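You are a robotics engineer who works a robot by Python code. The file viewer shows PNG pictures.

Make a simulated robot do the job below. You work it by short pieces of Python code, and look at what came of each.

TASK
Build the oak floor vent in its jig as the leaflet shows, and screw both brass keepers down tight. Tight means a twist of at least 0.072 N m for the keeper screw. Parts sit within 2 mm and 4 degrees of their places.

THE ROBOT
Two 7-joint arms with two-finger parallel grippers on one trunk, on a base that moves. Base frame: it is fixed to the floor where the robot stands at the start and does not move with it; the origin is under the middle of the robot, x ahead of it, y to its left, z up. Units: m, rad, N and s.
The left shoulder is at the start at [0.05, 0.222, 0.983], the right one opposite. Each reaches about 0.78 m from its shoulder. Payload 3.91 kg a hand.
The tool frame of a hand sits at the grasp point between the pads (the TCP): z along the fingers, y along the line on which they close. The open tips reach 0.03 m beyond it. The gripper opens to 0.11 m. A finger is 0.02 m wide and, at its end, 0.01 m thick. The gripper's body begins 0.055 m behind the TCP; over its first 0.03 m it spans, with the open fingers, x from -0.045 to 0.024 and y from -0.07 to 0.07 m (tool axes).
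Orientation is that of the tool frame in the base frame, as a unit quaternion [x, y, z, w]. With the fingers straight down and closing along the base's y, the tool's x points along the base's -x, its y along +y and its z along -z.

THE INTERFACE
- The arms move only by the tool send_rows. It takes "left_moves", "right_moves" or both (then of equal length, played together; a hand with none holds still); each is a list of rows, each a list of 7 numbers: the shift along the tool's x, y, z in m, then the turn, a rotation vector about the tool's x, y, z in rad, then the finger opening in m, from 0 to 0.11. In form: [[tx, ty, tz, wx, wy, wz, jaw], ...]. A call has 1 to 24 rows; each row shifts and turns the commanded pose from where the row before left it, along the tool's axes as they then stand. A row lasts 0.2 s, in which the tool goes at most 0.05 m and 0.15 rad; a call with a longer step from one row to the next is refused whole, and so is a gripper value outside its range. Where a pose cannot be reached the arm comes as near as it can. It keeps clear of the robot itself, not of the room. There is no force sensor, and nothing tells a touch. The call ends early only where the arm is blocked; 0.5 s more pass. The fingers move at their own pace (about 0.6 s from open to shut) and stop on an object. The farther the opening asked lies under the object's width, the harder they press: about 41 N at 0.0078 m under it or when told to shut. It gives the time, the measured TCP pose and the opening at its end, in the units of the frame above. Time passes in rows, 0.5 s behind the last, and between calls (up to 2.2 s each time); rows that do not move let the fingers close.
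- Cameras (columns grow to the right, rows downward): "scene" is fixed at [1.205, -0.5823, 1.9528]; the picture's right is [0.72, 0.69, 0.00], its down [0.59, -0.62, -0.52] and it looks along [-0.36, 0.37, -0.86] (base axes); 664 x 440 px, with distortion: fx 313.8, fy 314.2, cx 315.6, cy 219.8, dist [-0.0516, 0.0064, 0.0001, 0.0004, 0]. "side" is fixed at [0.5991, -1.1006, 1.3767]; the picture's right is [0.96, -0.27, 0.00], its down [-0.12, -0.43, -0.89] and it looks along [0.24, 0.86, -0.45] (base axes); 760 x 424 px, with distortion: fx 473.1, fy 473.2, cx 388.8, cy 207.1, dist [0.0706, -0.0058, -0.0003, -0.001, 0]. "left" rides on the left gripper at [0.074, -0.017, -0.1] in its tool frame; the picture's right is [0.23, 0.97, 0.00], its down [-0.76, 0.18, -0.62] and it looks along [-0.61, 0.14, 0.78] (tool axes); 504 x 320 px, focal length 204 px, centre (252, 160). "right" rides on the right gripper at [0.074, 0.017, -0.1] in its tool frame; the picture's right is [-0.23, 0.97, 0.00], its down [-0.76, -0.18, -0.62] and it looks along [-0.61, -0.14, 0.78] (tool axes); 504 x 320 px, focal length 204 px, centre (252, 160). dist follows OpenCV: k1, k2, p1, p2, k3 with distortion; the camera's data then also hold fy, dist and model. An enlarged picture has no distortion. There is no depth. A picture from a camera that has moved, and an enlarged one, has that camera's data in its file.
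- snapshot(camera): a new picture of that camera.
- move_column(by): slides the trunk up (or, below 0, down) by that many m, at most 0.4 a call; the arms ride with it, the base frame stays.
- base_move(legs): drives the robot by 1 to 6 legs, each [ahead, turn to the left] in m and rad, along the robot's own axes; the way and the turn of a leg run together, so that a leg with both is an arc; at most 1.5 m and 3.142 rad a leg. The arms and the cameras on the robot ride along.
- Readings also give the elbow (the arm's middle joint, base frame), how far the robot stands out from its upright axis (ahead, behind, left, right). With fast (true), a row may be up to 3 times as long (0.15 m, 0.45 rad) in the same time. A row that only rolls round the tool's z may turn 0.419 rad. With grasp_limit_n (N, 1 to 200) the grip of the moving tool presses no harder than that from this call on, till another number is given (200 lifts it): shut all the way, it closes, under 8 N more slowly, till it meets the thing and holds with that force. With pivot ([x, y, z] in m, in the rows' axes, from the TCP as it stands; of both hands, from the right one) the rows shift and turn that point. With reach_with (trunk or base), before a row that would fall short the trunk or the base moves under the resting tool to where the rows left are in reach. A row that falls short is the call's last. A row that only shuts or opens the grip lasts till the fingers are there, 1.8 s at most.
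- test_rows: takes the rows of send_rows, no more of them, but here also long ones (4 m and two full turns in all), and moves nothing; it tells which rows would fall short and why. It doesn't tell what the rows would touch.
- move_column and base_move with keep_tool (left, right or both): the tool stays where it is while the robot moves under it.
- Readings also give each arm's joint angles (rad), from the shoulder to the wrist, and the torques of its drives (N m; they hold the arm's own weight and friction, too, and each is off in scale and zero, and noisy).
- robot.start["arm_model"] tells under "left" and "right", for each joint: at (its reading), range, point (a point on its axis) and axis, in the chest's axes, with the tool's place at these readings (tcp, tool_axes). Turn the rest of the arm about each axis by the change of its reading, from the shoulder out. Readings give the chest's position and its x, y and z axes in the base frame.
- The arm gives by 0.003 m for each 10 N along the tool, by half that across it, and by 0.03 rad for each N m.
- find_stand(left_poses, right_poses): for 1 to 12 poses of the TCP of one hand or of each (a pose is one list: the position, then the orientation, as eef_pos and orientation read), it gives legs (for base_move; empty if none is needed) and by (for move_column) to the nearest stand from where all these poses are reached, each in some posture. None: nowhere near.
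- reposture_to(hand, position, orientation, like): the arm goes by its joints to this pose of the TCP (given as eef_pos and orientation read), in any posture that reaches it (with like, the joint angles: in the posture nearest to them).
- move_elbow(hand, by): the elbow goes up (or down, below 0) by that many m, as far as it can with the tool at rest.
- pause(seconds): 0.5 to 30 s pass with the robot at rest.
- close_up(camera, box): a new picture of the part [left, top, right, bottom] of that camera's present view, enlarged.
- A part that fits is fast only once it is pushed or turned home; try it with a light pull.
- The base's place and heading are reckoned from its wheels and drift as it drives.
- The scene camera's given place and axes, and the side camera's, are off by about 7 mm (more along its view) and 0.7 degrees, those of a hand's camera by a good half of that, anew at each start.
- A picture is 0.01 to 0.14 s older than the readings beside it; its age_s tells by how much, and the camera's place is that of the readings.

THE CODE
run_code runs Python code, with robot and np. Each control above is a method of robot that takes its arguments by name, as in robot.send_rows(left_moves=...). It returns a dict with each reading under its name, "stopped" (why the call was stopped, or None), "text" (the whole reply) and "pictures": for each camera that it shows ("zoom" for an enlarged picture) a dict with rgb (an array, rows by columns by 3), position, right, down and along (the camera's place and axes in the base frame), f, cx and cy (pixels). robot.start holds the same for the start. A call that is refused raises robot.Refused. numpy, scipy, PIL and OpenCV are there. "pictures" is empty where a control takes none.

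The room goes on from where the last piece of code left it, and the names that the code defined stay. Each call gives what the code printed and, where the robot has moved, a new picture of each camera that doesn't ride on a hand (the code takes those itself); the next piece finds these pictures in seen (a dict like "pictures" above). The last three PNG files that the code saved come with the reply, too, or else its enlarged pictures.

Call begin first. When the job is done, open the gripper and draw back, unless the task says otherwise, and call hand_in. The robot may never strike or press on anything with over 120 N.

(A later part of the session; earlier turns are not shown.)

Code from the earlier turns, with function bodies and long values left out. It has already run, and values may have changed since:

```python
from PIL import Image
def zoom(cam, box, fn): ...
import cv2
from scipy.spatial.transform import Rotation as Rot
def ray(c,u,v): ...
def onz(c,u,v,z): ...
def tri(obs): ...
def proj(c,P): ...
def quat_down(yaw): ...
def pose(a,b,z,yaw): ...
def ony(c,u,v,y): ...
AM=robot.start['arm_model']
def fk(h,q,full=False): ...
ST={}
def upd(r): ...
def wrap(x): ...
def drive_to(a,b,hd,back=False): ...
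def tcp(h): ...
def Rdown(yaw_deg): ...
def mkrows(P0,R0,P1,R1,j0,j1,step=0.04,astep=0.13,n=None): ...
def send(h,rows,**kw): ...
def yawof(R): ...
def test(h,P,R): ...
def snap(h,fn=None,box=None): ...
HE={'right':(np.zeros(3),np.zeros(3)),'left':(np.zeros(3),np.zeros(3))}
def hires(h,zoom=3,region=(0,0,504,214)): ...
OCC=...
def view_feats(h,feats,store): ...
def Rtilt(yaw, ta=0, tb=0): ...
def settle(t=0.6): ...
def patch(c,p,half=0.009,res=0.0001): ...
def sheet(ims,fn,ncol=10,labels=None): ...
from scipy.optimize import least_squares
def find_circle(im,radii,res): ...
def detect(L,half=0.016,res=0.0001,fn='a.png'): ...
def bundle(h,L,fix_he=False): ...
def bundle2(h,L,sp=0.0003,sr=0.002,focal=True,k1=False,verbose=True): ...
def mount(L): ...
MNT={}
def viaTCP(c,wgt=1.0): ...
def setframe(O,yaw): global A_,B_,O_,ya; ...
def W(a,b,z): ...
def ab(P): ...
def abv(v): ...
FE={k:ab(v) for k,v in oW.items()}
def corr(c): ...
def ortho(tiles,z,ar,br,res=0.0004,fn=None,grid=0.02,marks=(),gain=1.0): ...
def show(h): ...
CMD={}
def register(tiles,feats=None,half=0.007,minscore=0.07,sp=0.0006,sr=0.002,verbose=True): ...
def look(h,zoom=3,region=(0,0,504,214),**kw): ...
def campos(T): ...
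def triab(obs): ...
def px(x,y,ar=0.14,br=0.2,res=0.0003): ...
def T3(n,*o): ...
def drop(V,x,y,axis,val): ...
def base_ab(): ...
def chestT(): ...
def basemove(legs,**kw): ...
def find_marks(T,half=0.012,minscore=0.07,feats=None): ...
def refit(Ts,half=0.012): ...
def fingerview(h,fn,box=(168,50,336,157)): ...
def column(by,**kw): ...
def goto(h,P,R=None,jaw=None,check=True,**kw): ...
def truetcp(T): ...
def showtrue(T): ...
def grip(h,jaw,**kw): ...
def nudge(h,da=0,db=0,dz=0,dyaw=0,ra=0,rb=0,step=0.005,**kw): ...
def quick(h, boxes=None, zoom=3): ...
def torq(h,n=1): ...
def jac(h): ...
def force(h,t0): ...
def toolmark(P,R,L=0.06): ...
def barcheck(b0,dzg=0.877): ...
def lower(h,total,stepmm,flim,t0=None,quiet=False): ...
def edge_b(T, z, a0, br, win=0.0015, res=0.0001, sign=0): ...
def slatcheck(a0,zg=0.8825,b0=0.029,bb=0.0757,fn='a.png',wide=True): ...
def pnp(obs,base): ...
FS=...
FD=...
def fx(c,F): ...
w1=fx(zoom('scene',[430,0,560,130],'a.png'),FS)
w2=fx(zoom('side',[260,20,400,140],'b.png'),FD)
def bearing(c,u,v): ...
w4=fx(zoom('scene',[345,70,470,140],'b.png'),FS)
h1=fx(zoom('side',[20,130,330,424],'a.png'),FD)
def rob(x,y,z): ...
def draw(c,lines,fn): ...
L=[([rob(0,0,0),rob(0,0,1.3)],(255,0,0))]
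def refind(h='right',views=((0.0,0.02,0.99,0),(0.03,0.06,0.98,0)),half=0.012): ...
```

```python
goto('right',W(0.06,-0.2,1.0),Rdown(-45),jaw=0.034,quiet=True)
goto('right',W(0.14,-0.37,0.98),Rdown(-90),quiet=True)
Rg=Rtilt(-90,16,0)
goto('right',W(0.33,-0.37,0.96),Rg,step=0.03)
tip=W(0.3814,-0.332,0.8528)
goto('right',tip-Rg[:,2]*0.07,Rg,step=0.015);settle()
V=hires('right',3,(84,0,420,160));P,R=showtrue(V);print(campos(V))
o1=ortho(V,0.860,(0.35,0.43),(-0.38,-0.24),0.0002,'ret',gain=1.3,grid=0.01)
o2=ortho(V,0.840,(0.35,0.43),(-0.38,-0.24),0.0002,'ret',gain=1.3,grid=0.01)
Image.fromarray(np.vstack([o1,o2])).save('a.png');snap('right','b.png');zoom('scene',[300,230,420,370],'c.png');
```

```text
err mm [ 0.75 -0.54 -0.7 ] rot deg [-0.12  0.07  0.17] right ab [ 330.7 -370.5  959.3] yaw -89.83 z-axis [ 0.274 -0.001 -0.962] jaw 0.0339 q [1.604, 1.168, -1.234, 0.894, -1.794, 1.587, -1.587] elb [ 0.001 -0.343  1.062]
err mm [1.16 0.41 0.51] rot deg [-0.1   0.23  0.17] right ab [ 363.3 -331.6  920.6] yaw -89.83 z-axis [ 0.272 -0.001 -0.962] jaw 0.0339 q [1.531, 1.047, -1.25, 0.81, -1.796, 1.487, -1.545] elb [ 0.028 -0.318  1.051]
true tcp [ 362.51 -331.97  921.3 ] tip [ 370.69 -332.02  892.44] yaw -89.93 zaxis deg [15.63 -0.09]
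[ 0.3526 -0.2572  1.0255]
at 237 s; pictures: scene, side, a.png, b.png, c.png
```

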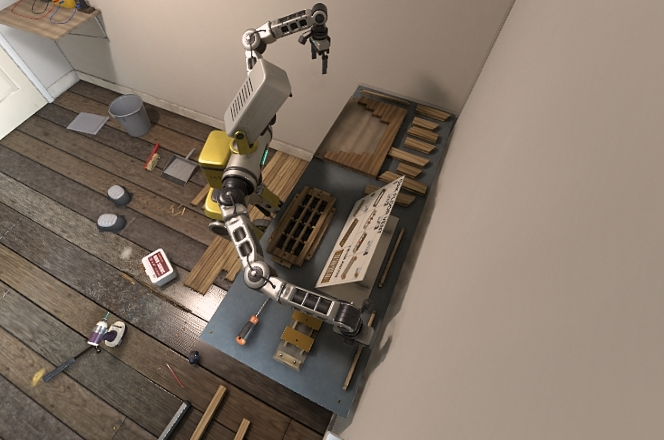

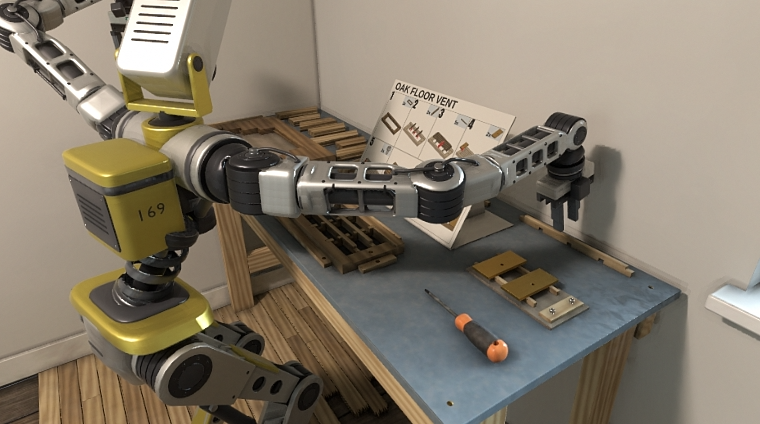

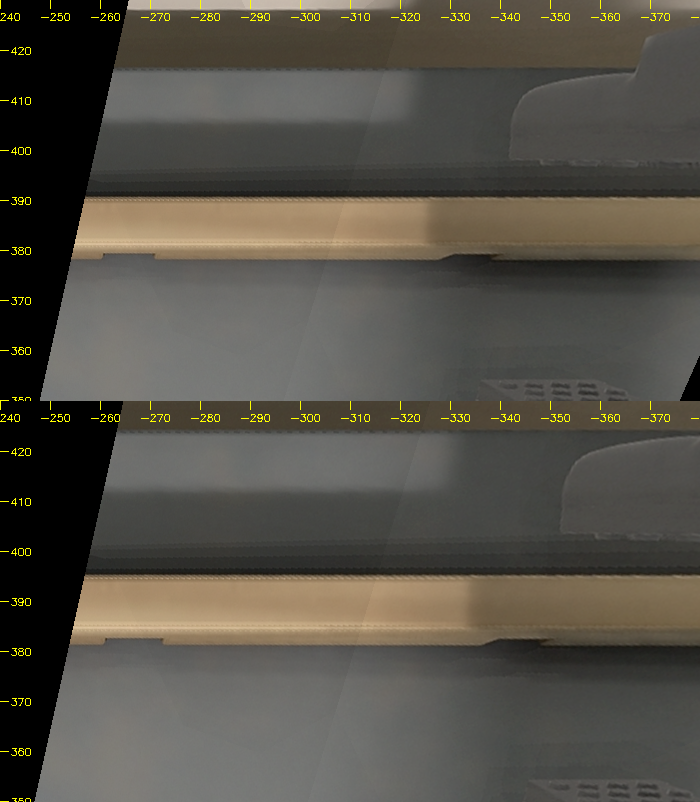

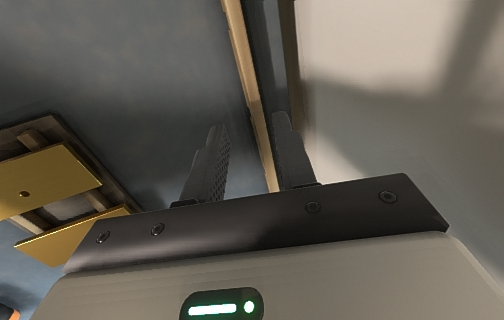

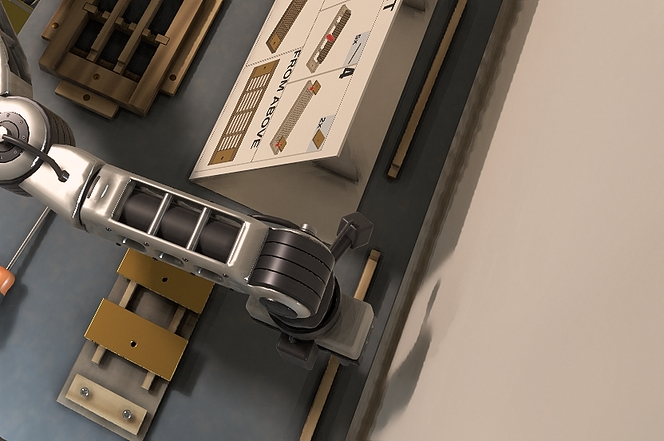

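```python
tip=W(0.3823,-0.332,0.8517)
goto('right',tip-Rg[:,2]*0.05,Rg,step=0.01,quiet=True);t0=torq('right',2)
goto('right',tip-Rg[:,2]*0.04,Rg,step=0.005,quiet=True);print(force('right',t0))
goto('right',tip-Rg[:,2]*0.03,Rg,step=0.005);print(force('right',t0))
for j in(0.022,0.017,0.012): grip('right',j)
grip('right',0.0);print(force('right',t0))
snap('right','a.png',[195,0,363,160])
goto('right',tip-Rg[:,2]*0.06,Rg,step=0.008);print(force('right',t0))
zoom('side',[500,170,650,290],'b.png');
```

```text
[ 1.4  0.1 -0.9]
err mm [1.36 0.02 0.56] rot deg [-0.12  0.07  0.17] right ab [ 375.4 -332.   881.1] yaw -89.83 z-axis [ 0.274 -0.001 -0.962] jaw 0.0339 q [1.459, 0.998, -1.251, 0.716, -1.778, 1.395, -1.585] elb [ 0.037 -0.306  1.038]
[ 0.6 -0.1 -0.2]
jaw 0.0219
jaw 0.0168
jaw 0.0119
jaw 0.0087
[-0.5 -0.2  0.4]
err mm [-1.27  0.97  1.62] rot deg [-0.12  0.07  0.17] right ab [ 364.5 -331.   911. ] yaw -89.83 z-axis [ 0.274 -0.001 -0.962] jaw 0.0086 q [1.508, 1.045, -1.248, 0.805, -1.791, 1.464, -1.546] elb [ 0.028 -0.32   1.049]
[1.8 0.7 0.1]
at 244 s; pictures: scene, side, a.png, b.png
```

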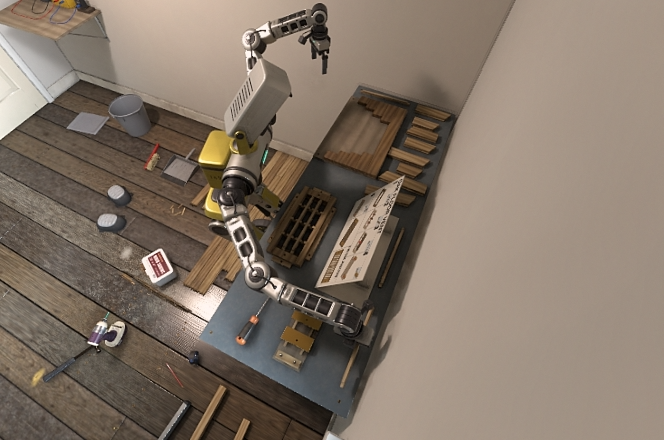

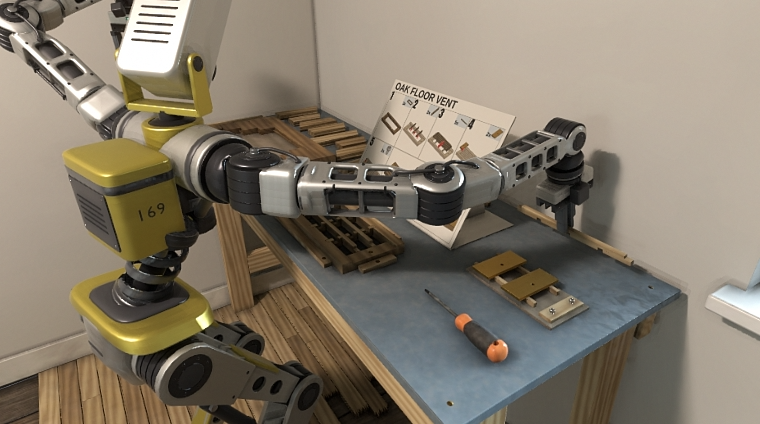

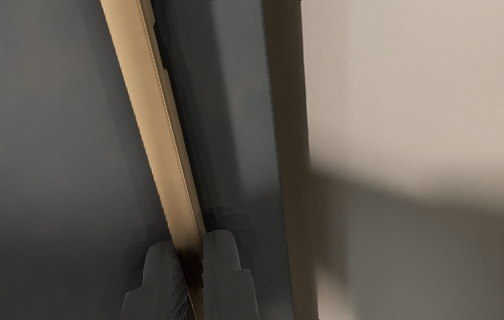

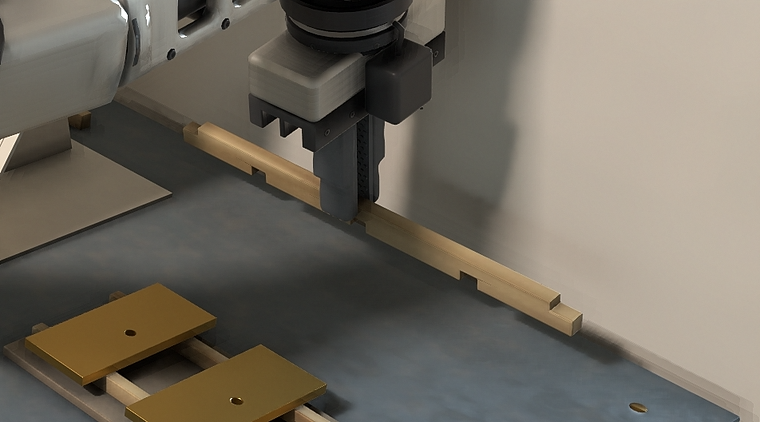

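```python
goto('right',W(0.355,-0.385,0.94),Rg,step=0.02,quiet=True)
goto('right',W(0.09,-0.385,0.945),Rdown(-90),step=0.03,quiet=True);settle()
c=fx(zoom('side',[410,215,530,300],'b.png'),FD)
goto('right',W(0.038,-0.2,0.945),Rdown(-90),quiet=True)
goto('right',W(0.038,0.0105,0.94),Rdown(-90))
goto('right',W(0.038,0.0105,0.908),Rdown(-90),step=0.01);settle()
V=slatcheck(0.038,zg=0.882,b0=0.0105)
```

```text
err mm [-1.59 -1.15  1.1 ] rot deg [0.12 0.23 0.27] right ab [ 36.4   9.3 941.1] yaw -89.73 z-axis [-0.004  0.002 -1.   ] jaw 0.0086 q [1.604, 0.852, -1.311, 2.262, -1.368, 1.773, 0.15] elb [ 0.059 -0.273  1.068]
err mm [-0.95 -0.09  1.5 ] rot deg [0.18 0.14 0.27] right ab [ 37.1  10.4 909.5] yaw -89.73 z-axis [-0.002  0.003 -1.   ] jaw 0.0086 q [1.529, 0.864, -1.36, 2.283, -1.473, 1.723, 0.14] elb [ 0.057 -0.275  1.051]
true tcp [ 37.34  10.6  909.63] tip [ 37.31  10.63 879.63] yaw -89.82 zaxis deg [-0.06  0.06]
slat top 887.6 bottom 867.6 cam [0.0562 0.0852 1.0128]
slat -a top edge (np.float64(32.81), np.float64(0.283), 0.009)  +a bottom edge (np.float64(42.51), np.float64(0.363), 0.012)
rail 0.0523 (np.float64(53.16), np.float64(-0.06), 0.007)
rail 0.074 (np.float64(74.92), np.float64(-0.105), 0.048)
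rail -0.0523 (np.float64(-51.85), np.float64(-0.05), 0.041)
at 253 s; pictures: scene, side, b.png, a.png
```

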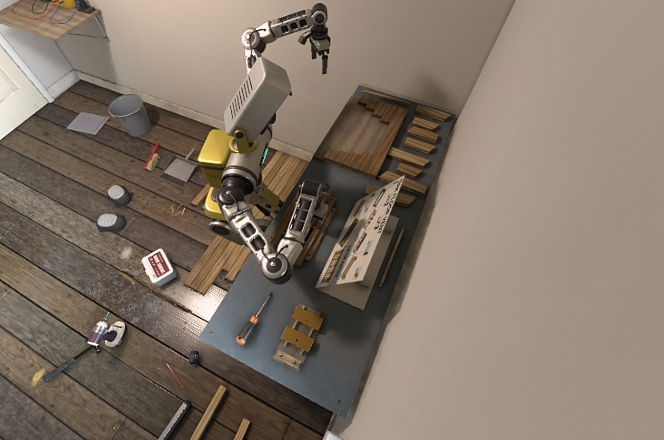

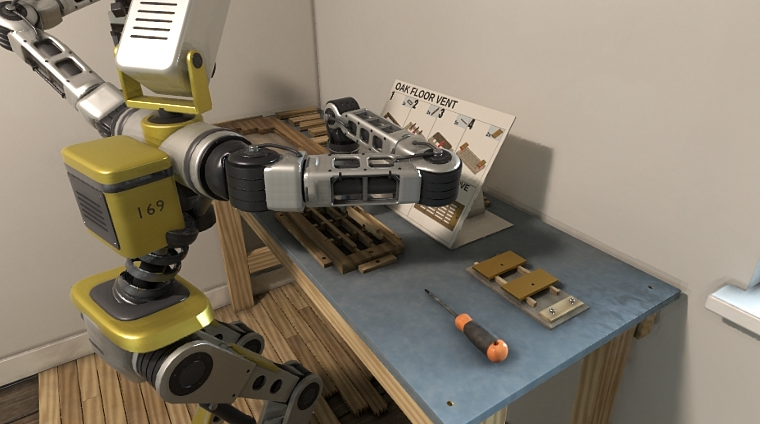

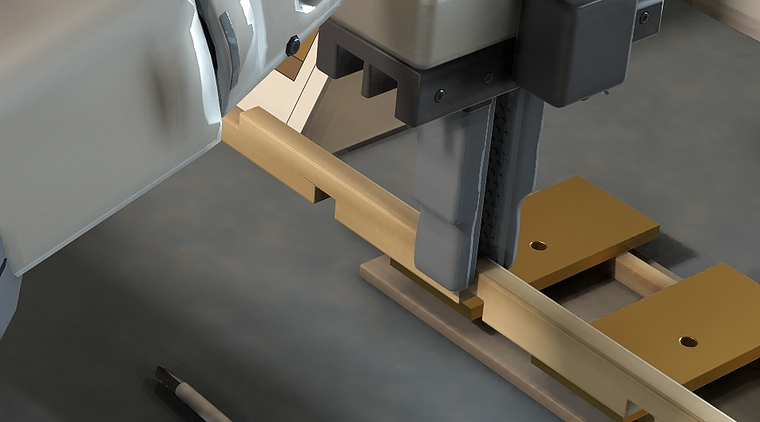

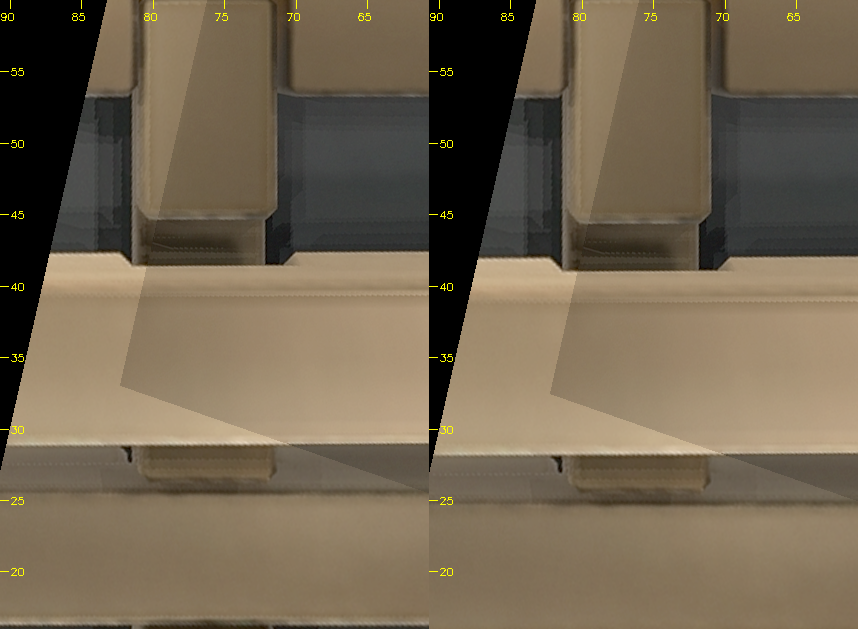

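```python
nudge('right',0.95,-0.1,-1,-0.38,quiet=True);settle()
V=slatcheck(0.038,zg=0.882,b0=0.0105)
```

```text
true tcp [ 37.52  10.49 907.67] tip [ 37.51  10.56 877.67] yaw -90.37 zaxis deg [-0.01  0.14]
slat top 885.7 bottom 865.7 cam [0.057  0.0847 1.0109]
slat -a top edge (np.float64(33.33), np.float64(-0.286), 0.014)  +a bottom edge (np.float64(43.09), np.float64(-0.181), 0.009)
rail 0.0523 (np.float64(53.29), np.float64(-0.015), 0.005)
rail 0.074 (np.float64(74.95), np.float64(0.012), 0.009)
rail -0.0523 (np.float64(-52.9), np.float64(2.902), 0.143)
at 254 s; pictures: scene, side, a.png
```

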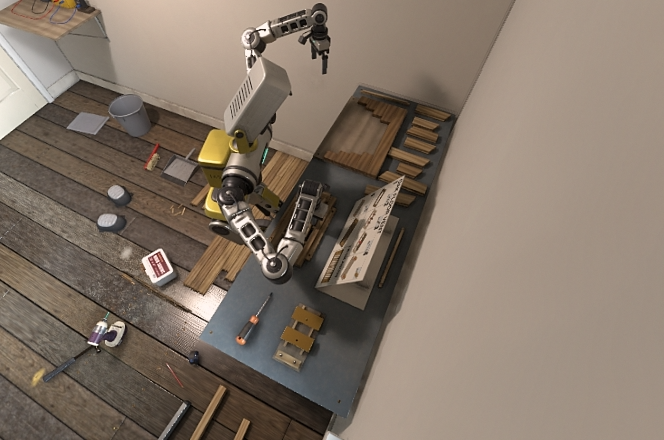

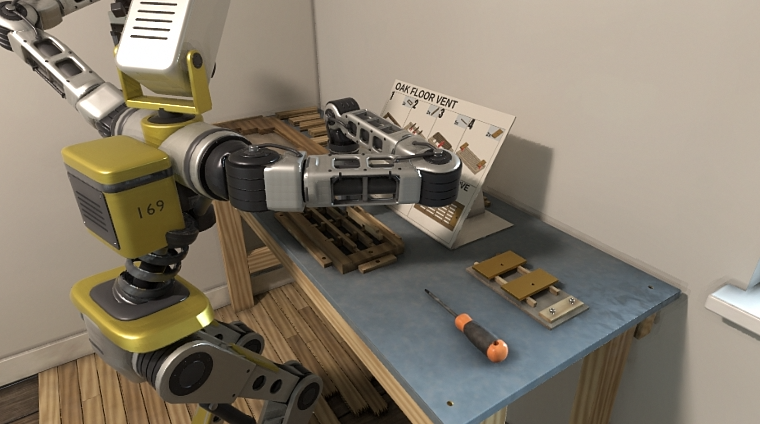

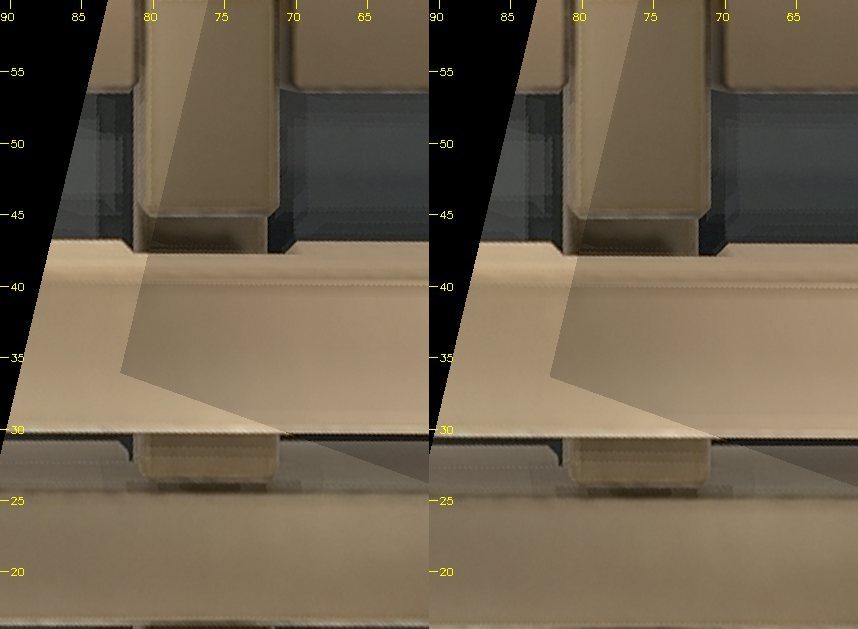

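```python
nudge('right',0.9,0,0,0.15,quiet=True);settle()
V=slatcheck(0.038,zg=0.882,b0=0.0105)
```

```text
true tcp [ 38.25  12.01 908.64] tip [ 38.23  12.08 878.64] yaw -90.38 zaxis deg [-0.03  0.13]
slat top 886.6 bottom 866.6 cam [0.0578 0.0863 1.0119]
slat -a top edge (np.float64(34.04), np.float64(-0.341), 0.015)  +a bottom edge (np.float64(43.8), np.float64(-0.204), 0.009)
rail 0.0523 (np.float64(52.58), np.float64(-0.108), 0.008)
rail 0.074 (np.float64(74.63), np.float64(-0.028), 0.009)
rail -0.0523 (np.float64(-51.28), np.float64(-0.371), 0.008)
at 255 s; pictures: scene, side, a.png
```

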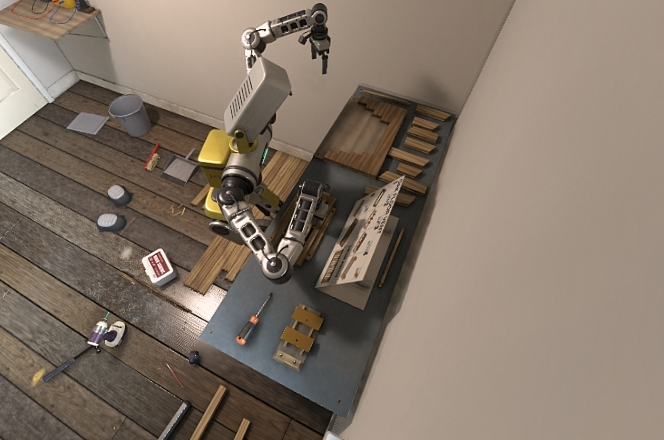

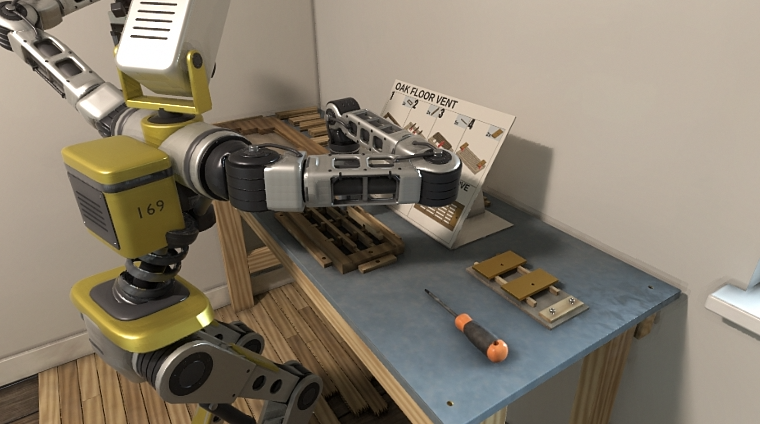

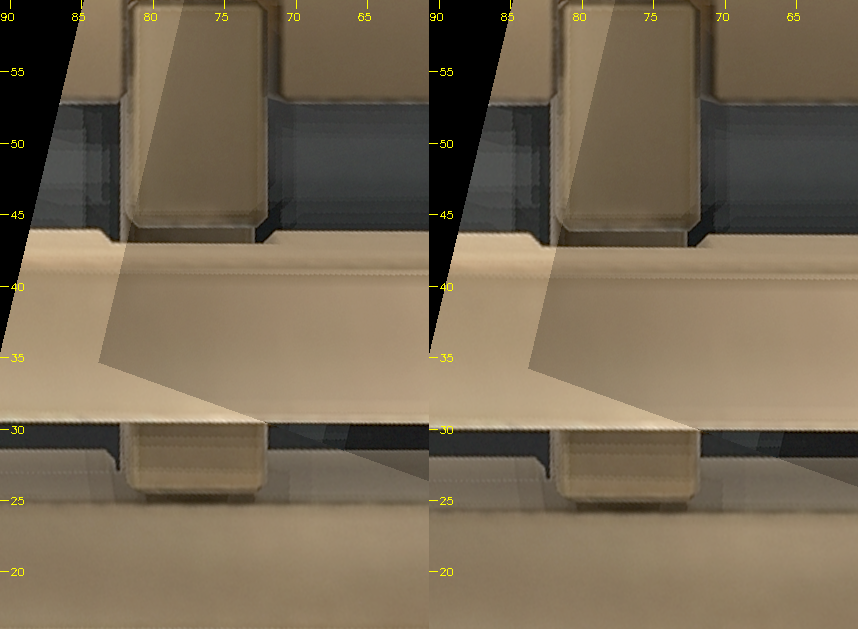

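```python
nudge('right',-0.3,-0.5,0,0.1,quiet=True)
ok=lower('right',12.5,2,6);print(ok)
V=slatcheck(0.038,zg=0.882,b0=0.0105)
zoom('side',[270,180,420,280],'b.png');
```

```text
cmd z 904.5 meas [ 38.4  10.9 906.1] F [-0.1 -1.6 -0.3]
cmd z 902.5 meas [ 36.6  10.  904.1] F [ 0.1 -1.5 -0.6]
cmd z 900.5 meas [ 37.3  10.2 902.7] F [-0.1 -0.9 -0.7]
cmd z 898.5 meas [ 36.7   9.4 900.3] F [-0.  -1.3 -0.5]
cmd z 896.5 meas [ 38.6  10.3 896.2] F [-0.8 -1.7  0.4]
cmd z 894.5 meas [ 39.6  10.1 895.3] F [-0.6 -1.8  0. ]
True
true tcp [ 39.28   9.88 895.98] tip [ 39.23   9.96 865.98] yaw -90.39 zaxis deg [-0.08  0.16]
slat top 874.0 bottom 854.0 cam [0.0589 0.0841 0.9992]
slat -a top edge (np.float64(35.08), np.float64(-0.339), 0.015)  +a bottom edge (np.float64(44.78), np.float64(-0.203), 0.011)
rail 0.0523 (np.float64(53.29), np.float64(-0.007), 0.005)
rail 0.074 (np.float64(74.96), np.float64(0.007), 0.007)
numpy/_core/fromnumeric.py:3860: RuntimeWarning: Mean of empty slice.
  return _methods._mean(a, axis=axis, dtype=dtype,
numpy/_core/_methods.py:144: RuntimeWarning: invalid value encountered in scalar divide
  ret = ret.dtype.type(ret / rcount)
at 260 s; pictures: scene, side, a.png, b.png
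```

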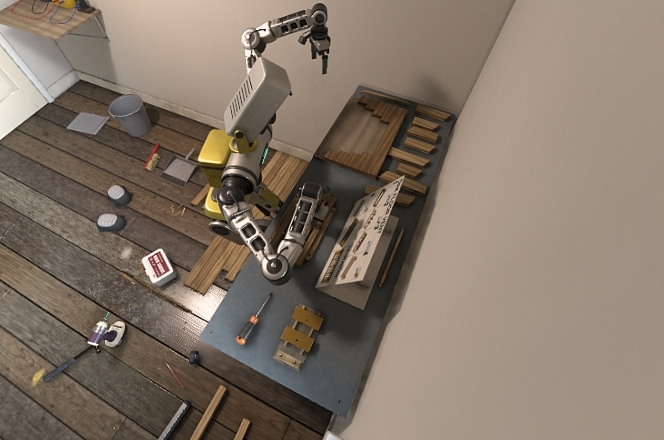

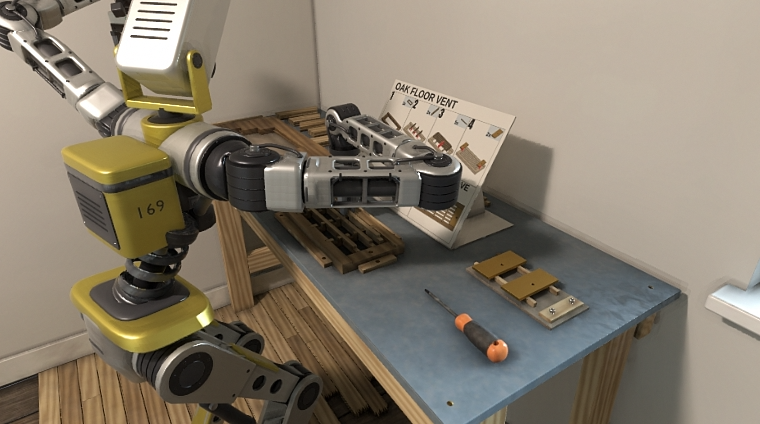

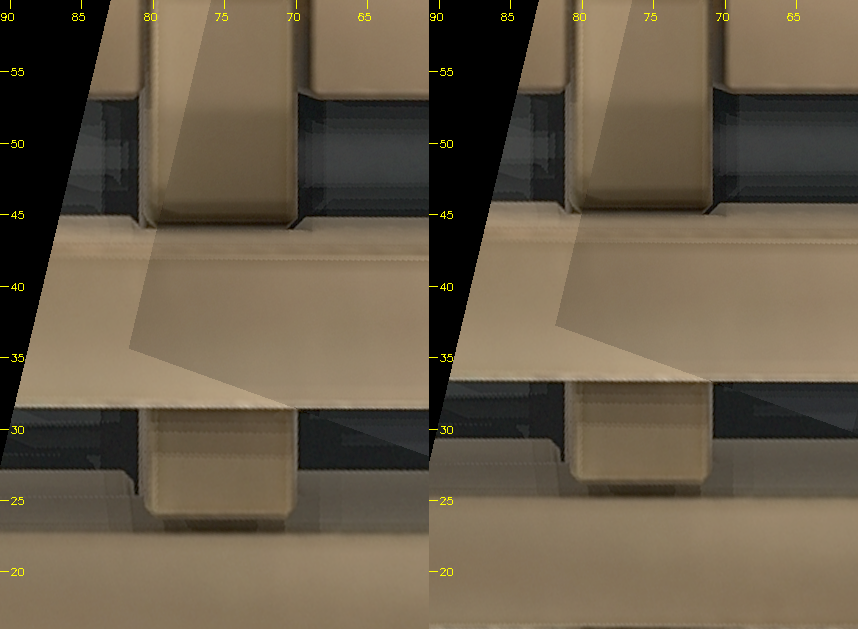

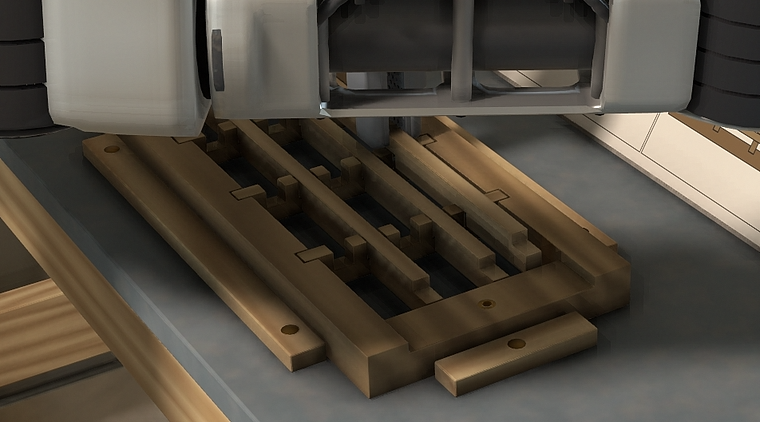

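```python
t0=torq('right',2)
nudge('right',-0.3,0,-1.5,quiet=True);print(force('right',t0),tcp('right')[0][2])
grip('right',0.014)
nudge('right',dz=15,quiet=True);settle()
zoom('side',[310,215,410,275],'b.png');
V=hires('right',4,(140,0,390,150));showtrue(V)
ortho(V,0.864,(-0.0,0.08),(-0.0,0.10),0.00015,'a.png',gain=1.6,grid=0.01);
```

```text
[-0.   1.8 -1.4] 0.8941
jaw 0.0136
true tcp [ 38.94  10.45 909.6 ] tip [ 38.92  10.56 879.6 ] yaw -90.36 zaxis deg [-0.04  0.21]
at 263 s; pictures: scene, side, b.png, a.png
```

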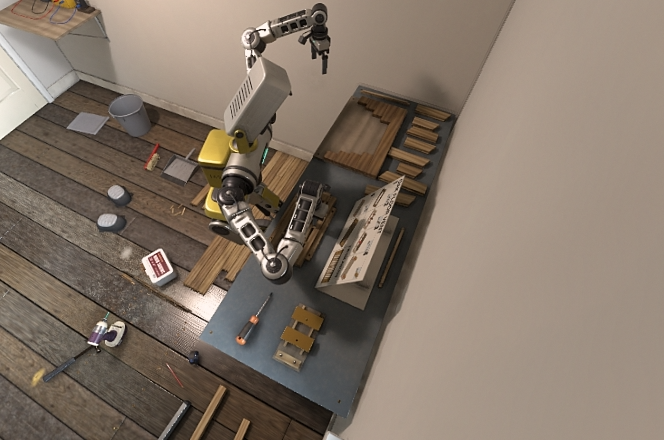

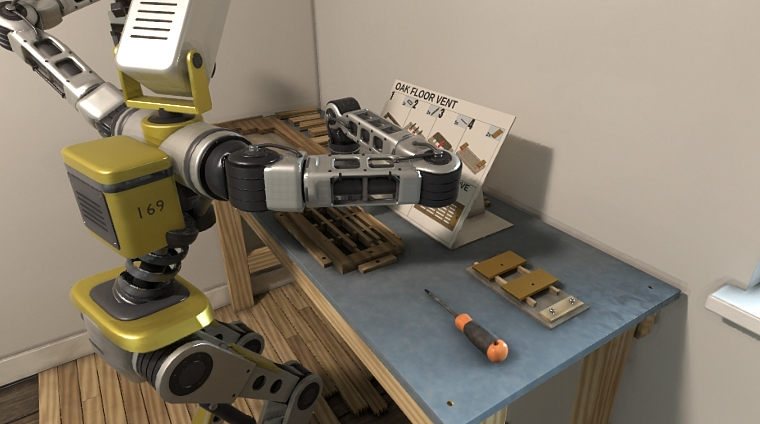

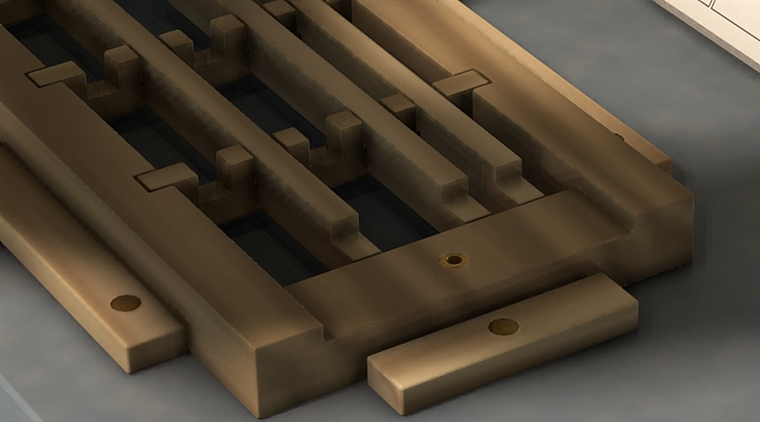

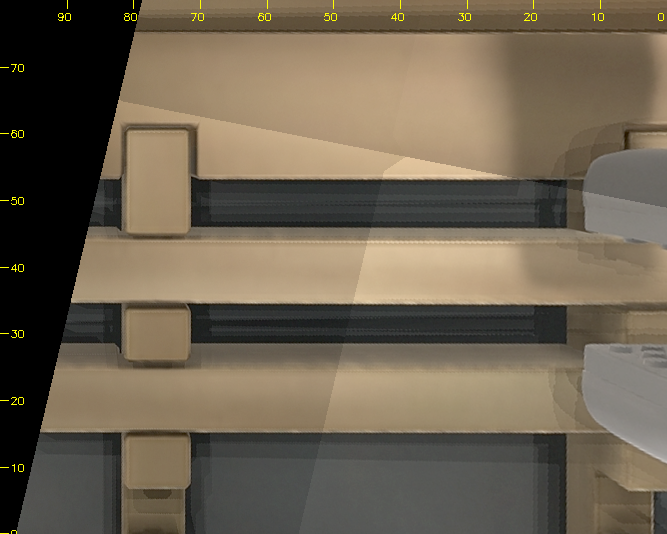

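```python
def press(h,a,b,yaw,z0=0.899,fl=9,maxd=12):
    goto(h,W(a,b,z0+0.012),Rdown(yaw),jaw=0.0,quiet=True);goto(h,W(a,b,z0),Rdown(yaw),step=0.005,quiet=True);t0=torq(h,2);zs=[]
    for i in range(int(maxd/1.5)):
        nudge(h,dz=-1.5,quiet=True);F=force(h,t0);zs.append((round(tcp(h)[0][2]*1000,1),float(F[2])))
        if F[2]<-fl:break
    print('press',a,b,zs);goto(h,W(a,b,z0+0.012),Rdown(yaw),step=0.01,quiet=True)
grip('right',0.0)
press('right',0.038,0.035,-90)
goto('right',W(0.038,0.035,0.97),Rdown(-90),quiet=True)
goto('right',W(0.05,-0.2,1.0),Rdown(-60),quiet=True)
goto('right',W(-0.02,-0.40,1.0),Rdown(-60),jaw=0.11)
show('left')
print(test('left',W(-0.1,0.35,1.05),Rdown(0)))
```

```text
jaw 0.0001
press 0.038 0.035 [(np.float64(899.1), -1.7), (np.float64(898.7), -0.7), (np.float64(896.5), -1.3), (np.float64(893.4), -1.2), (np.float64(893.1), -3.3), (np.float64(893.1), -9.7)]
err mm [ 0.82 -0.05  0.1 ] rot deg [0.3  0.2  0.16] right ab [ -19.2 -400.  1000.1] yaw -59.84 z-axis [-0.003  0.005 -1.   ] jaw 0.1101 q [1.246, 2.293, -0.983, 1.976, -1.229, 1.792, -2.023] elb [-0.301 -0.403  1.12 ]
left ab [-222.6  621.9 1149.7] yaw 47.13 z-axis [ 0.001  0.004 -1.   ] jaw 0.11 q [0.45, 2.3, -0.183, 1.543, 2.241, -1.897, 0.38] elb [-0.457  0.491  1.236]
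every row is in reach
at 274 s; pictures: scene, side
```

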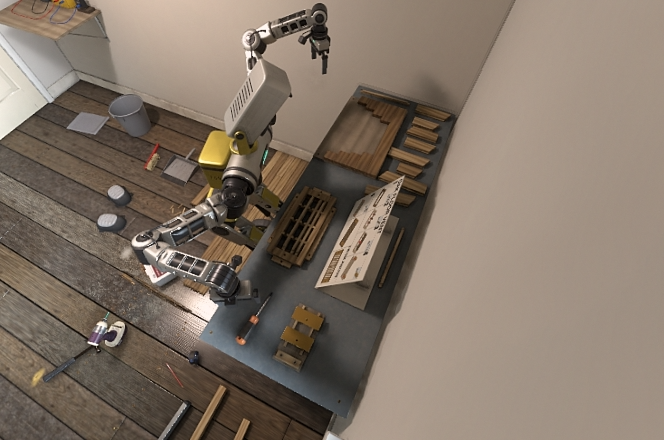

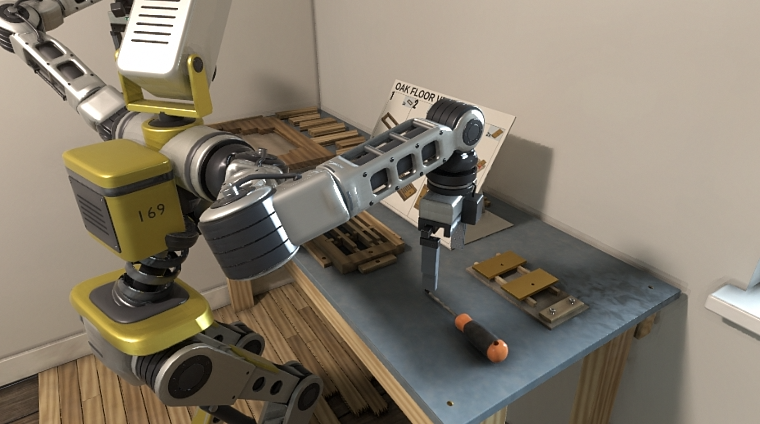

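```python
CALL=[]
def view_feats2(h,feats,store):
    c0=corr(snap(h));n=0
    for k,p in feats.items():
        P=W(*p)
        if (P-c0['position'])@c0['along']<0.02: continue
        u,v=proj(c0,P)[0]
        if not(10<u<494 and 8<v<300):continue
        if cv2.pointPolygonTest(OCC[h],(float(u),float(v)),True)>-7: continue
        cp=ab(c0['position'])
        if k[:2]=='pB' and cp[0]<-0.02 or k[:2]=='pF' and cp[0]>0.02: continue
        x=np.clip(u-42,0,504-84);y=np.clip(v-26.6,0,320-53.34)
        c=snap(h,box=[x,y,x+84,y+53.33]);c['feat']=k;c['view']=ST['clock'];store.append(c);n+=1
    return n
goto('left',W(-0.1,0.35,1.05),Rdown(0))
for (a,b,z,yaw,ta,tb) in [(-0.02,0.05,1.0,0,0,0),(0.02,0.03,0.98,0,20,0),(-0.02,0.10,0.98,-40,0,0),(0.0,0.02,1.0,-90,0,0),(0.0,0.08,1.0,-90,0,-20),(0.0,0.06,0.97,20,0,0),(0.0,0.10,0.98,50,0,0),(0,0.10,0.98,90,0,0),(0,0.02,1.0,90,0,0),(0,0.12,0.99,90,15,0),(-0.01,0.05,1.0,135,0,0),(-0.02,0.04,1.0,180,0,0)]:
    P,R=W(a,b,z),Rtilt(yaw,ta,tb)
    t=test('left',P,R)
    if 'every row' not in t: print(yaw,t);continue
    goto('left',P,R,quiet=True);settle(0.6);print(yaw,ST['left_joint angles'],view_feats2('left',FE,CALL))
```

```text
err mm [ 0.64 -1.07 -2.1 ] rot deg [ 0.15  0.21 -0.  ] left ab [ -99.4  348.9 1047.9] yaw -0.00 z-axis [-0.004  0.003 -1.   ] jaw 0.11 q [-0.168, 2.347, 0.698, 2.206, 2.431, -1.429, 0.63] elb [-0.338  0.506  1.266]
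0 left hand would fall short: row 4, 5, 6, 7, 8 (row 4: joint 2 at its end (1 is at the shoulder); short by 0.028 m and 0.0 rad; another posture of the arm reaches the last pose; with reach_with the robot looks for a place from which the rows are in reach)
0 left hand would fall short: row 4, 5, 6, 7, 8, 9 (row 4: joint 2 at its end (1 is at the shoulder); short by 0.017 m and 0.017 rad; another posture of the arm reaches the last pose; with reach_with the robot looks for a place from which the rows are in reach)
-40 left hand would fall short: row 4, 5, 6, 7 (row 4: joint 2 at its end (1 is at the shoulder); short by 0.023 m and 0.07 rad; another posture of the arm reaches the last pose; with reach_with the robot looks for a place from which the rows are in reach)
-90 left hand would fall short: row 5, 6, 7, 8, 9, 10, 11, 12, 13 (row 5: joint 2 at its end (1 is at the shoulder); short by 0.005 m and 0.017 rad; another posture of the arm reaches the last pose; with reach_with the robot looks for a place from which the rows are in reach)
-90 left hand would fall short: row 8, 9, 10, 11, 12, 13 (row 8: joint 2 at its end (1 is at the shoulder); short by 0.009 m and 0.052 rad; another posture of the arm reaches the last pose; with reach_with the robot looks for a place from which the rows are in reach)
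20 left hand would fall short: row 4, 5, 6, 7, 8 (row 4: joint 2 at its end (1 is at the shoulder); short by 0.027 m and 0.017 rad; another posture of the arm reaches the last pose; with reach_with the robot looks for a place from which the rows are in reach)
50 left hand would fall short: row 4, 5, 6, 7 (row 4: joint 2 at its end (1 is at the shoulder); short by 0.028 m and 0.087 rad; another posture of the arm reaches the last pose; with reach_with the robot looks for a place from which the rows are in reach)
90 left hand would fall short: row 7, 8, 9, 10, 11, 12, 13 (row 7: joint 2 at its end (1 is at the shoulder); short by 0.017 m and 0.087 rad; another posture of the arm reaches the last pose; with reach_with the robot looks for a place from which the rows are in reach)
90 left hand would fall short: row 5, 6, 7, 8, 9, 10, 11, 12, 13 (row 5: joint 2 at its end (1 is at the shoulder); short by 0.005 m and 0.017 rad; another posture of the arm reaches the last pose; with reach_with the robot looks for a place from which the rows are in reach)
90 left hand would fall short: row 8, 9, 10, 11, 12, 13 (row 8: joint 2 at its end (1 is at the shoulder); short by 0.007 m and 0.035 rad; another posture of the arm reaches the last pose; with reach_with the robot looks for a place from which the rows are in reach)
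135 left hand would fall short: row 8, 9, 10, 11, 12, 13, 14, 15, 16, 17, 18, 19 (row 8: joint 2 at its end (1 is at the shoulder); short by 0.005 m and 0.035 rad; another posture of the arm reaches the last pose; with reach_with the robot looks for a place from which the rows are in reach)
180 left hand would fall short: row 10, 11, 12, 13, 14, 15, 16, 17, 18, 19, 20, 21, 22, 23 (row 10: joint 2 at its end (1 is at the shoulder); short by 0.006 m and 0.052 rad; another posture of the arm reaches the last pose; with reach_with the robot looks for a place from which the rows are in reach)
at 276 s; pictures: scene, side
```

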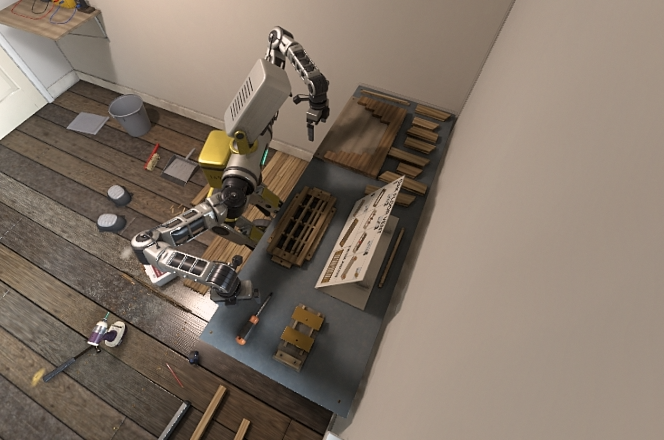

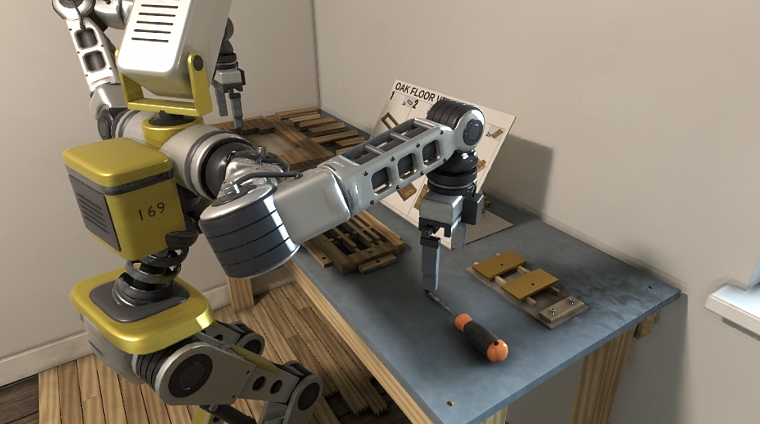

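```python
def ik(h,P,R,q0,chest=None,w0=0.02):
    cp,cR=chest or chestT();Pl=cR.T@(P-cp);Rl=cR.T@R;rg=np.array(AM[h]['range'])
    def f(q):
        p,r=fk(h,q);return np.concatenate([(p-Pl)*10,Rot.from_matrix(r@Rl.T).as_rotvec()*2,(q-q0)*w0])
    q0=np.clip(q0,rg[:,0]+0.02,rg[:,1]-0.02)
    s=least_squares(f,q0,bounds=(rg[:,0]+0.01,rg[:,1]-0.01),max_nfev=60);p,r,pts,_=fk(h,s.x,True)
    return s.x,np.linalg.norm(p-Pl),np.linalg.norm(Rot.from_matrix(r@Rl.T).as_rotvec()),np.array([ab(cp+cR@x) for x in pts])
rng=np.random.default_rng(0)
def ikall(h,P,R,n=25,chest=None):
    rg=np.array(AM[h]['range']);out=[]
    for i in range(n):
        q,e,er,pts=ik(h,P,R,rng.uniform(rg[:,0],rg[:,1]),chest,0.002)
        if e<0.001 and er<0.01: out.append((q,pts))
    out.sort(key=lambda t:t[0][0])
    for q,pts in out: print(q.round(2),'elbow',pts[3].round(3))
    return out
ikall('left',W(-0.05,0.25,1.03),Rdown(0),30);
```

```text
[-0.75  2.54  1.31  2.09  2.26 -1.46  1.07] elbow [-0.202  0.495  1.238]
[-0.74  2.54  1.3   2.09 -0.87  1.46 -2.08] elbow [-0.204  0.494  1.24 ]
[-0.69  2.56  1.24  2.09  2.29 -1.42  1.03] elbow [-0.21   0.489  1.249]
[-0.69  2.56  1.24  2.09 -0.85  1.42 -2.11] elbow [-0.21   0.489  1.249]
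[ 1.68  0.52 -1.06  2.09  1.96 -2.    1.39] elbow [-0.116  0.501  1.094]
[ 1.68  0.52 -1.06  2.09  1.96 -2.    1.39] elbow [-0.116  0.501  1.094]
[ 1.68  0.52 -1.06  2.09  1.96 -2.    1.39] elbow [-0.116  0.501  1.094]
[ 1.68  0.52 -1.06  2.09 -1.18  2.   -1.76] elbow [-0.116  0.501  1.094]
[ 1.8   0.57 -1.2   2.09  2.01 -1.89  1.34] elbow [-0.131  0.509  1.121]
[ 1.93  0.61 -1.34  2.09 -1.08  1.79 -1.86] elbow [-0.146  0.513  1.149]
[ 1.99  0.62 -1.4   2.09 -1.06  1.74 -1.88] elbow [-0.154  0.513  1.161]
at 276 s; pictures: none, as the robot has not moved
```

```python
def reposture(h,P,R,like):
    q,e,er,pts=ik(h,P,R,np.array(like,float));print('ik',q.round(2),e,er)
    r=upd(robot.reposture_to(hand=h,position=[float(x) for x in P],orientation=[float(x) for x in Rot.from_matrix(R).as_quat()],like=[float(x) for x in q]));CMD.pop(h,None)
    print(r['stopped']);show(h);return r
reposture('left',W(-0.06,0.33,1.05),Rdown(30),[2.1,0.8,-1.5,2.1,-1.0,1.7,-1.4])
for (a,b,z,yaw,ta,tb) in [(-0.02,0.05,1.0,0,0,0),(0.02,0.03,0.98,0,20,0),(-0.02,0.10,0.98,-30,0,0),(0.0,0.06,0.97,20,0,0),(0.0,0.10,0.98,50,0,0),(0,0.12,0.98,90,0,0),(0,0.02,1.0,90,0,0),(0,0.06,1.0,90,0,-20),(0,0.12,0.99,90,15,0),(-0.01,0.05,1.0,135,0,0),(-0.02,0.04,1.0,180,0,0),(-0.02,0.06,1.0,225,0,0),(0,0.05,0.99,260,0,0)]:
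    P,R=W(a,b,z),Rtilt(yaw,ta,tb)
    t=test('left',P,R)
    if 'every row' not in t: print(yaw,t[:150]);continue
    goto('left',P,R,quiet=True);settle(0.6);print(yaw,ST['left_joint angles'],view_feats2('left',FE,CALL))
```

```text
ik [ 2.1   0.88 -1.49  2.09 -1.02  1.81 -1.61] 4.333882418399952e-06 2.2616606467094092e-05
None
left ab [ -59.8  329.2 1050.1] yaw 29.89 z-axis [-0.004  0.004 -1.   ] jaw 0.11 q [2.066, 0.869, -1.44, 2.08, -1.023, 1.843, -1.599] elb [-0.217  0.557  1.155]
0 [1.991, -0.061, -1.466, 1.688, -1.148, 1.585, -1.656] 5
0 [2.056, -0.119, -1.562, 1.758, -1.457, 1.433, -1.538] 2
-30 [1.93, 0.103, -1.48, 1.85, -1.196, 1.581, -2.189] 5
20 [2.007, -0.04, -1.593, 1.689, -1.145, 1.477, -1.374] 1
50 [2.07, 0.086, -1.639, 1.773, -1.086, 1.456, -0.915] 3
90 [2.162, 0.14, -1.74, 1.822, -1.016, 1.365, -0.286] 4
90 [2.199, -0.18, -1.662, 1.52, -0.939, 1.415, -0.239] 3
90 [2.079, 0.166, -1.635, 1.815, -0.99, 1.138, -0.274] 1
90 [2.302, 0.169, -1.766, 1.986, -1.178, 1.22, -0.133] 4
135 [2.316, -0.084, -1.761, 1.655, -0.829, 1.312, 0.49] 1
180 [2.482, -0.143, -1.869, 1.663, -0.639, 1.201, 1.182] 4
225 [2.566, -0.112, -1.957, 1.717, -0.541, 1.145, 1.871] 3
260 [2.546, -0.185, -2.007, 1.628, -0.515, 1.134, 2.426] 3
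at 309 s; pictures: scene, side, 1027_zoom.png, 1028_zoom.png, 1029_zoom.png
```

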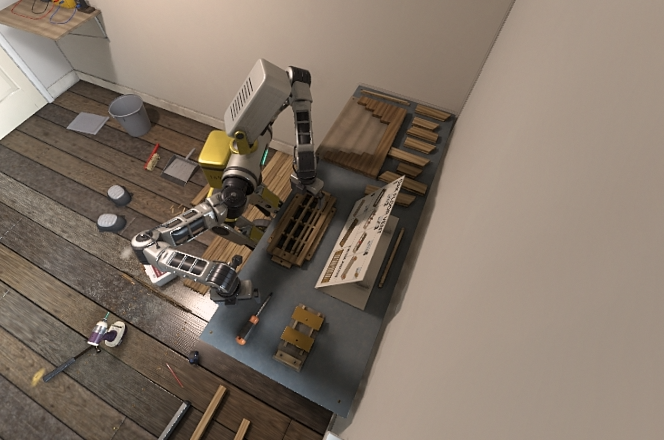

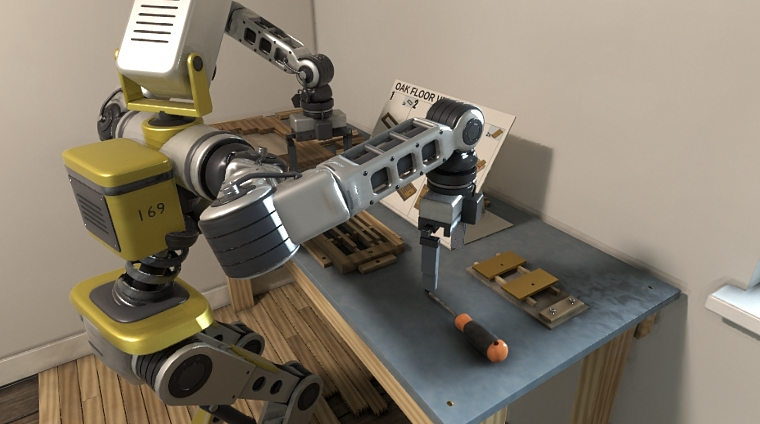

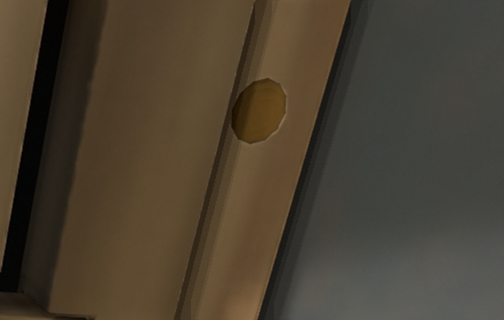

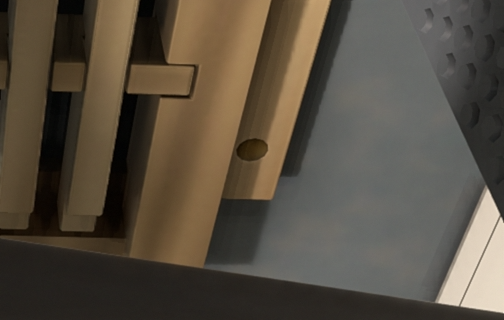

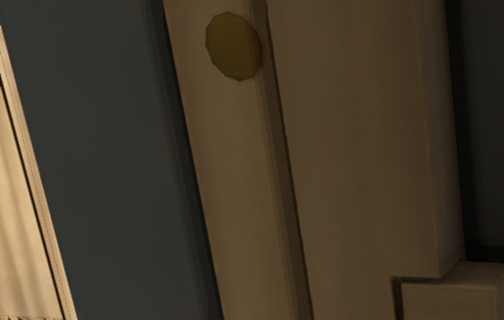

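```python
mp,mR,sd=mount(CALL);print(mp,sd);print(mR.T);MNT['left']=(mp,mR)
detect(CALL,0.012)
useL=[c for c in CALL if c['score']>0.07];print(len(useL),len(CALL))
x,o=bundle2('left',[viaTCP(c,0.5) for c in useL],sp=0.0003,sr=0.0012,focal=False,verbose=True)
for k in o:print(k,((o[k]-FE[k])*1000).round(2))
HE['left']=(x[:3].copy(),x[3:6].copy())
goto('left',W(-0.01,0.12,1.0),Rdown(90),jaw=0.03,quiet=True);settle()
fingerview('left','b.png');
```

```text
[ 0.0737 -0.0172 -0.1012] [0.0011 0.0012 0.0007]
[[ 0.2269  0.9739 -0.0001]
 [-0.7612  0.1773 -0.6238]
 [-0.6075  0.1417  0.7816]]
33 39
cost 55.02582110279545 HE mm [-3.7579  1.6306  2.7016] +- [0.3788 0.7095 0.6384] deg [-0.0006  0.3458  0.7462] +- [0.1024 0.1042 0.1047] f,k1 [-0.  0.] [0. 0.]
insL [0.0005 0.1551 0.857 ]
insR [-0.0008 -0.1562  0.8553]
pBL [0.0854 0.1097 0.8484]
pBR [ 0.0846 -0.1128  0.8481]
pFL [-0.0847  0.1107  0.8484]
pFR [-0.0854 -0.1099  0.8495]
pL [0.0007 0.1807 0.8494]
pR [-0.0011 -0.1837  0.8471]
res [0.05 0.03 0.12 0.03 0.04 0.02 0.01 0.19 0.06 0.18 0.04 0.13 0.16 0.25 0.19 0.22 0.07 0.05 0.14 0.02 0.23 0.07 0.18 0.04 0.03 0.05 0.04 0.03 0.07
 0.07 0.04 0.03 0.07]
284.3 [-661.37  371.3     0.03] [-37.91  21.25  -0.04]
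285.8 [-661.55  370.82   -0.1 ] [-37.93  21.25   0.  ]
287.8 [-661.6   370.26    0.06] [-37.86  21.22  -0.07]
290.1 [-661.76  371.23    0.15] [-37.86  21.29  -0.01]
292.1 [-661.74  371.25   -0.49] [-37.9   21.28   0.02]
294.2 [-661.89  371.36   -0.56] [-37.81  21.29   0.06]
295.9 [-661.15  370.64   -0.21] [-38.    21.22  -0.08]
297.5 [-661.68  370.92    0.05] [-37.9   21.28   0.01]
299.5 [-661.64  370.44    0.8 ] [-37.97  21.24   0.02]
302.0 [-661.11  370.93    0.05] [-37.9   21.19  -0.02]
304.3 [-661.89  371.29    0.05] [-37.8   21.3    0.04]
306.8 [-661.36  371.29    0.2 ] [-37.91  21.26  -0.01]
308.7 [-661.19  370.51   -0.03] [-37.99  21.19   0.03]
insL [ 0.42  0.67 -1.54]
insR [-0.93 -3.16 -3.22]
pBL [ 1.56  0.07 -2.28]
pBR [ 0.73 -3.13 -2.51]
pFL [-0.84  1.08 -2.3 ]
pFR [-1.56 -0.25 -1.19]
pL [ 0.68  1.03 -1.21]
pR [-1.09 -4.12 -3.55]
at 314 s; pictures: scene, side, a.png, b.png
```

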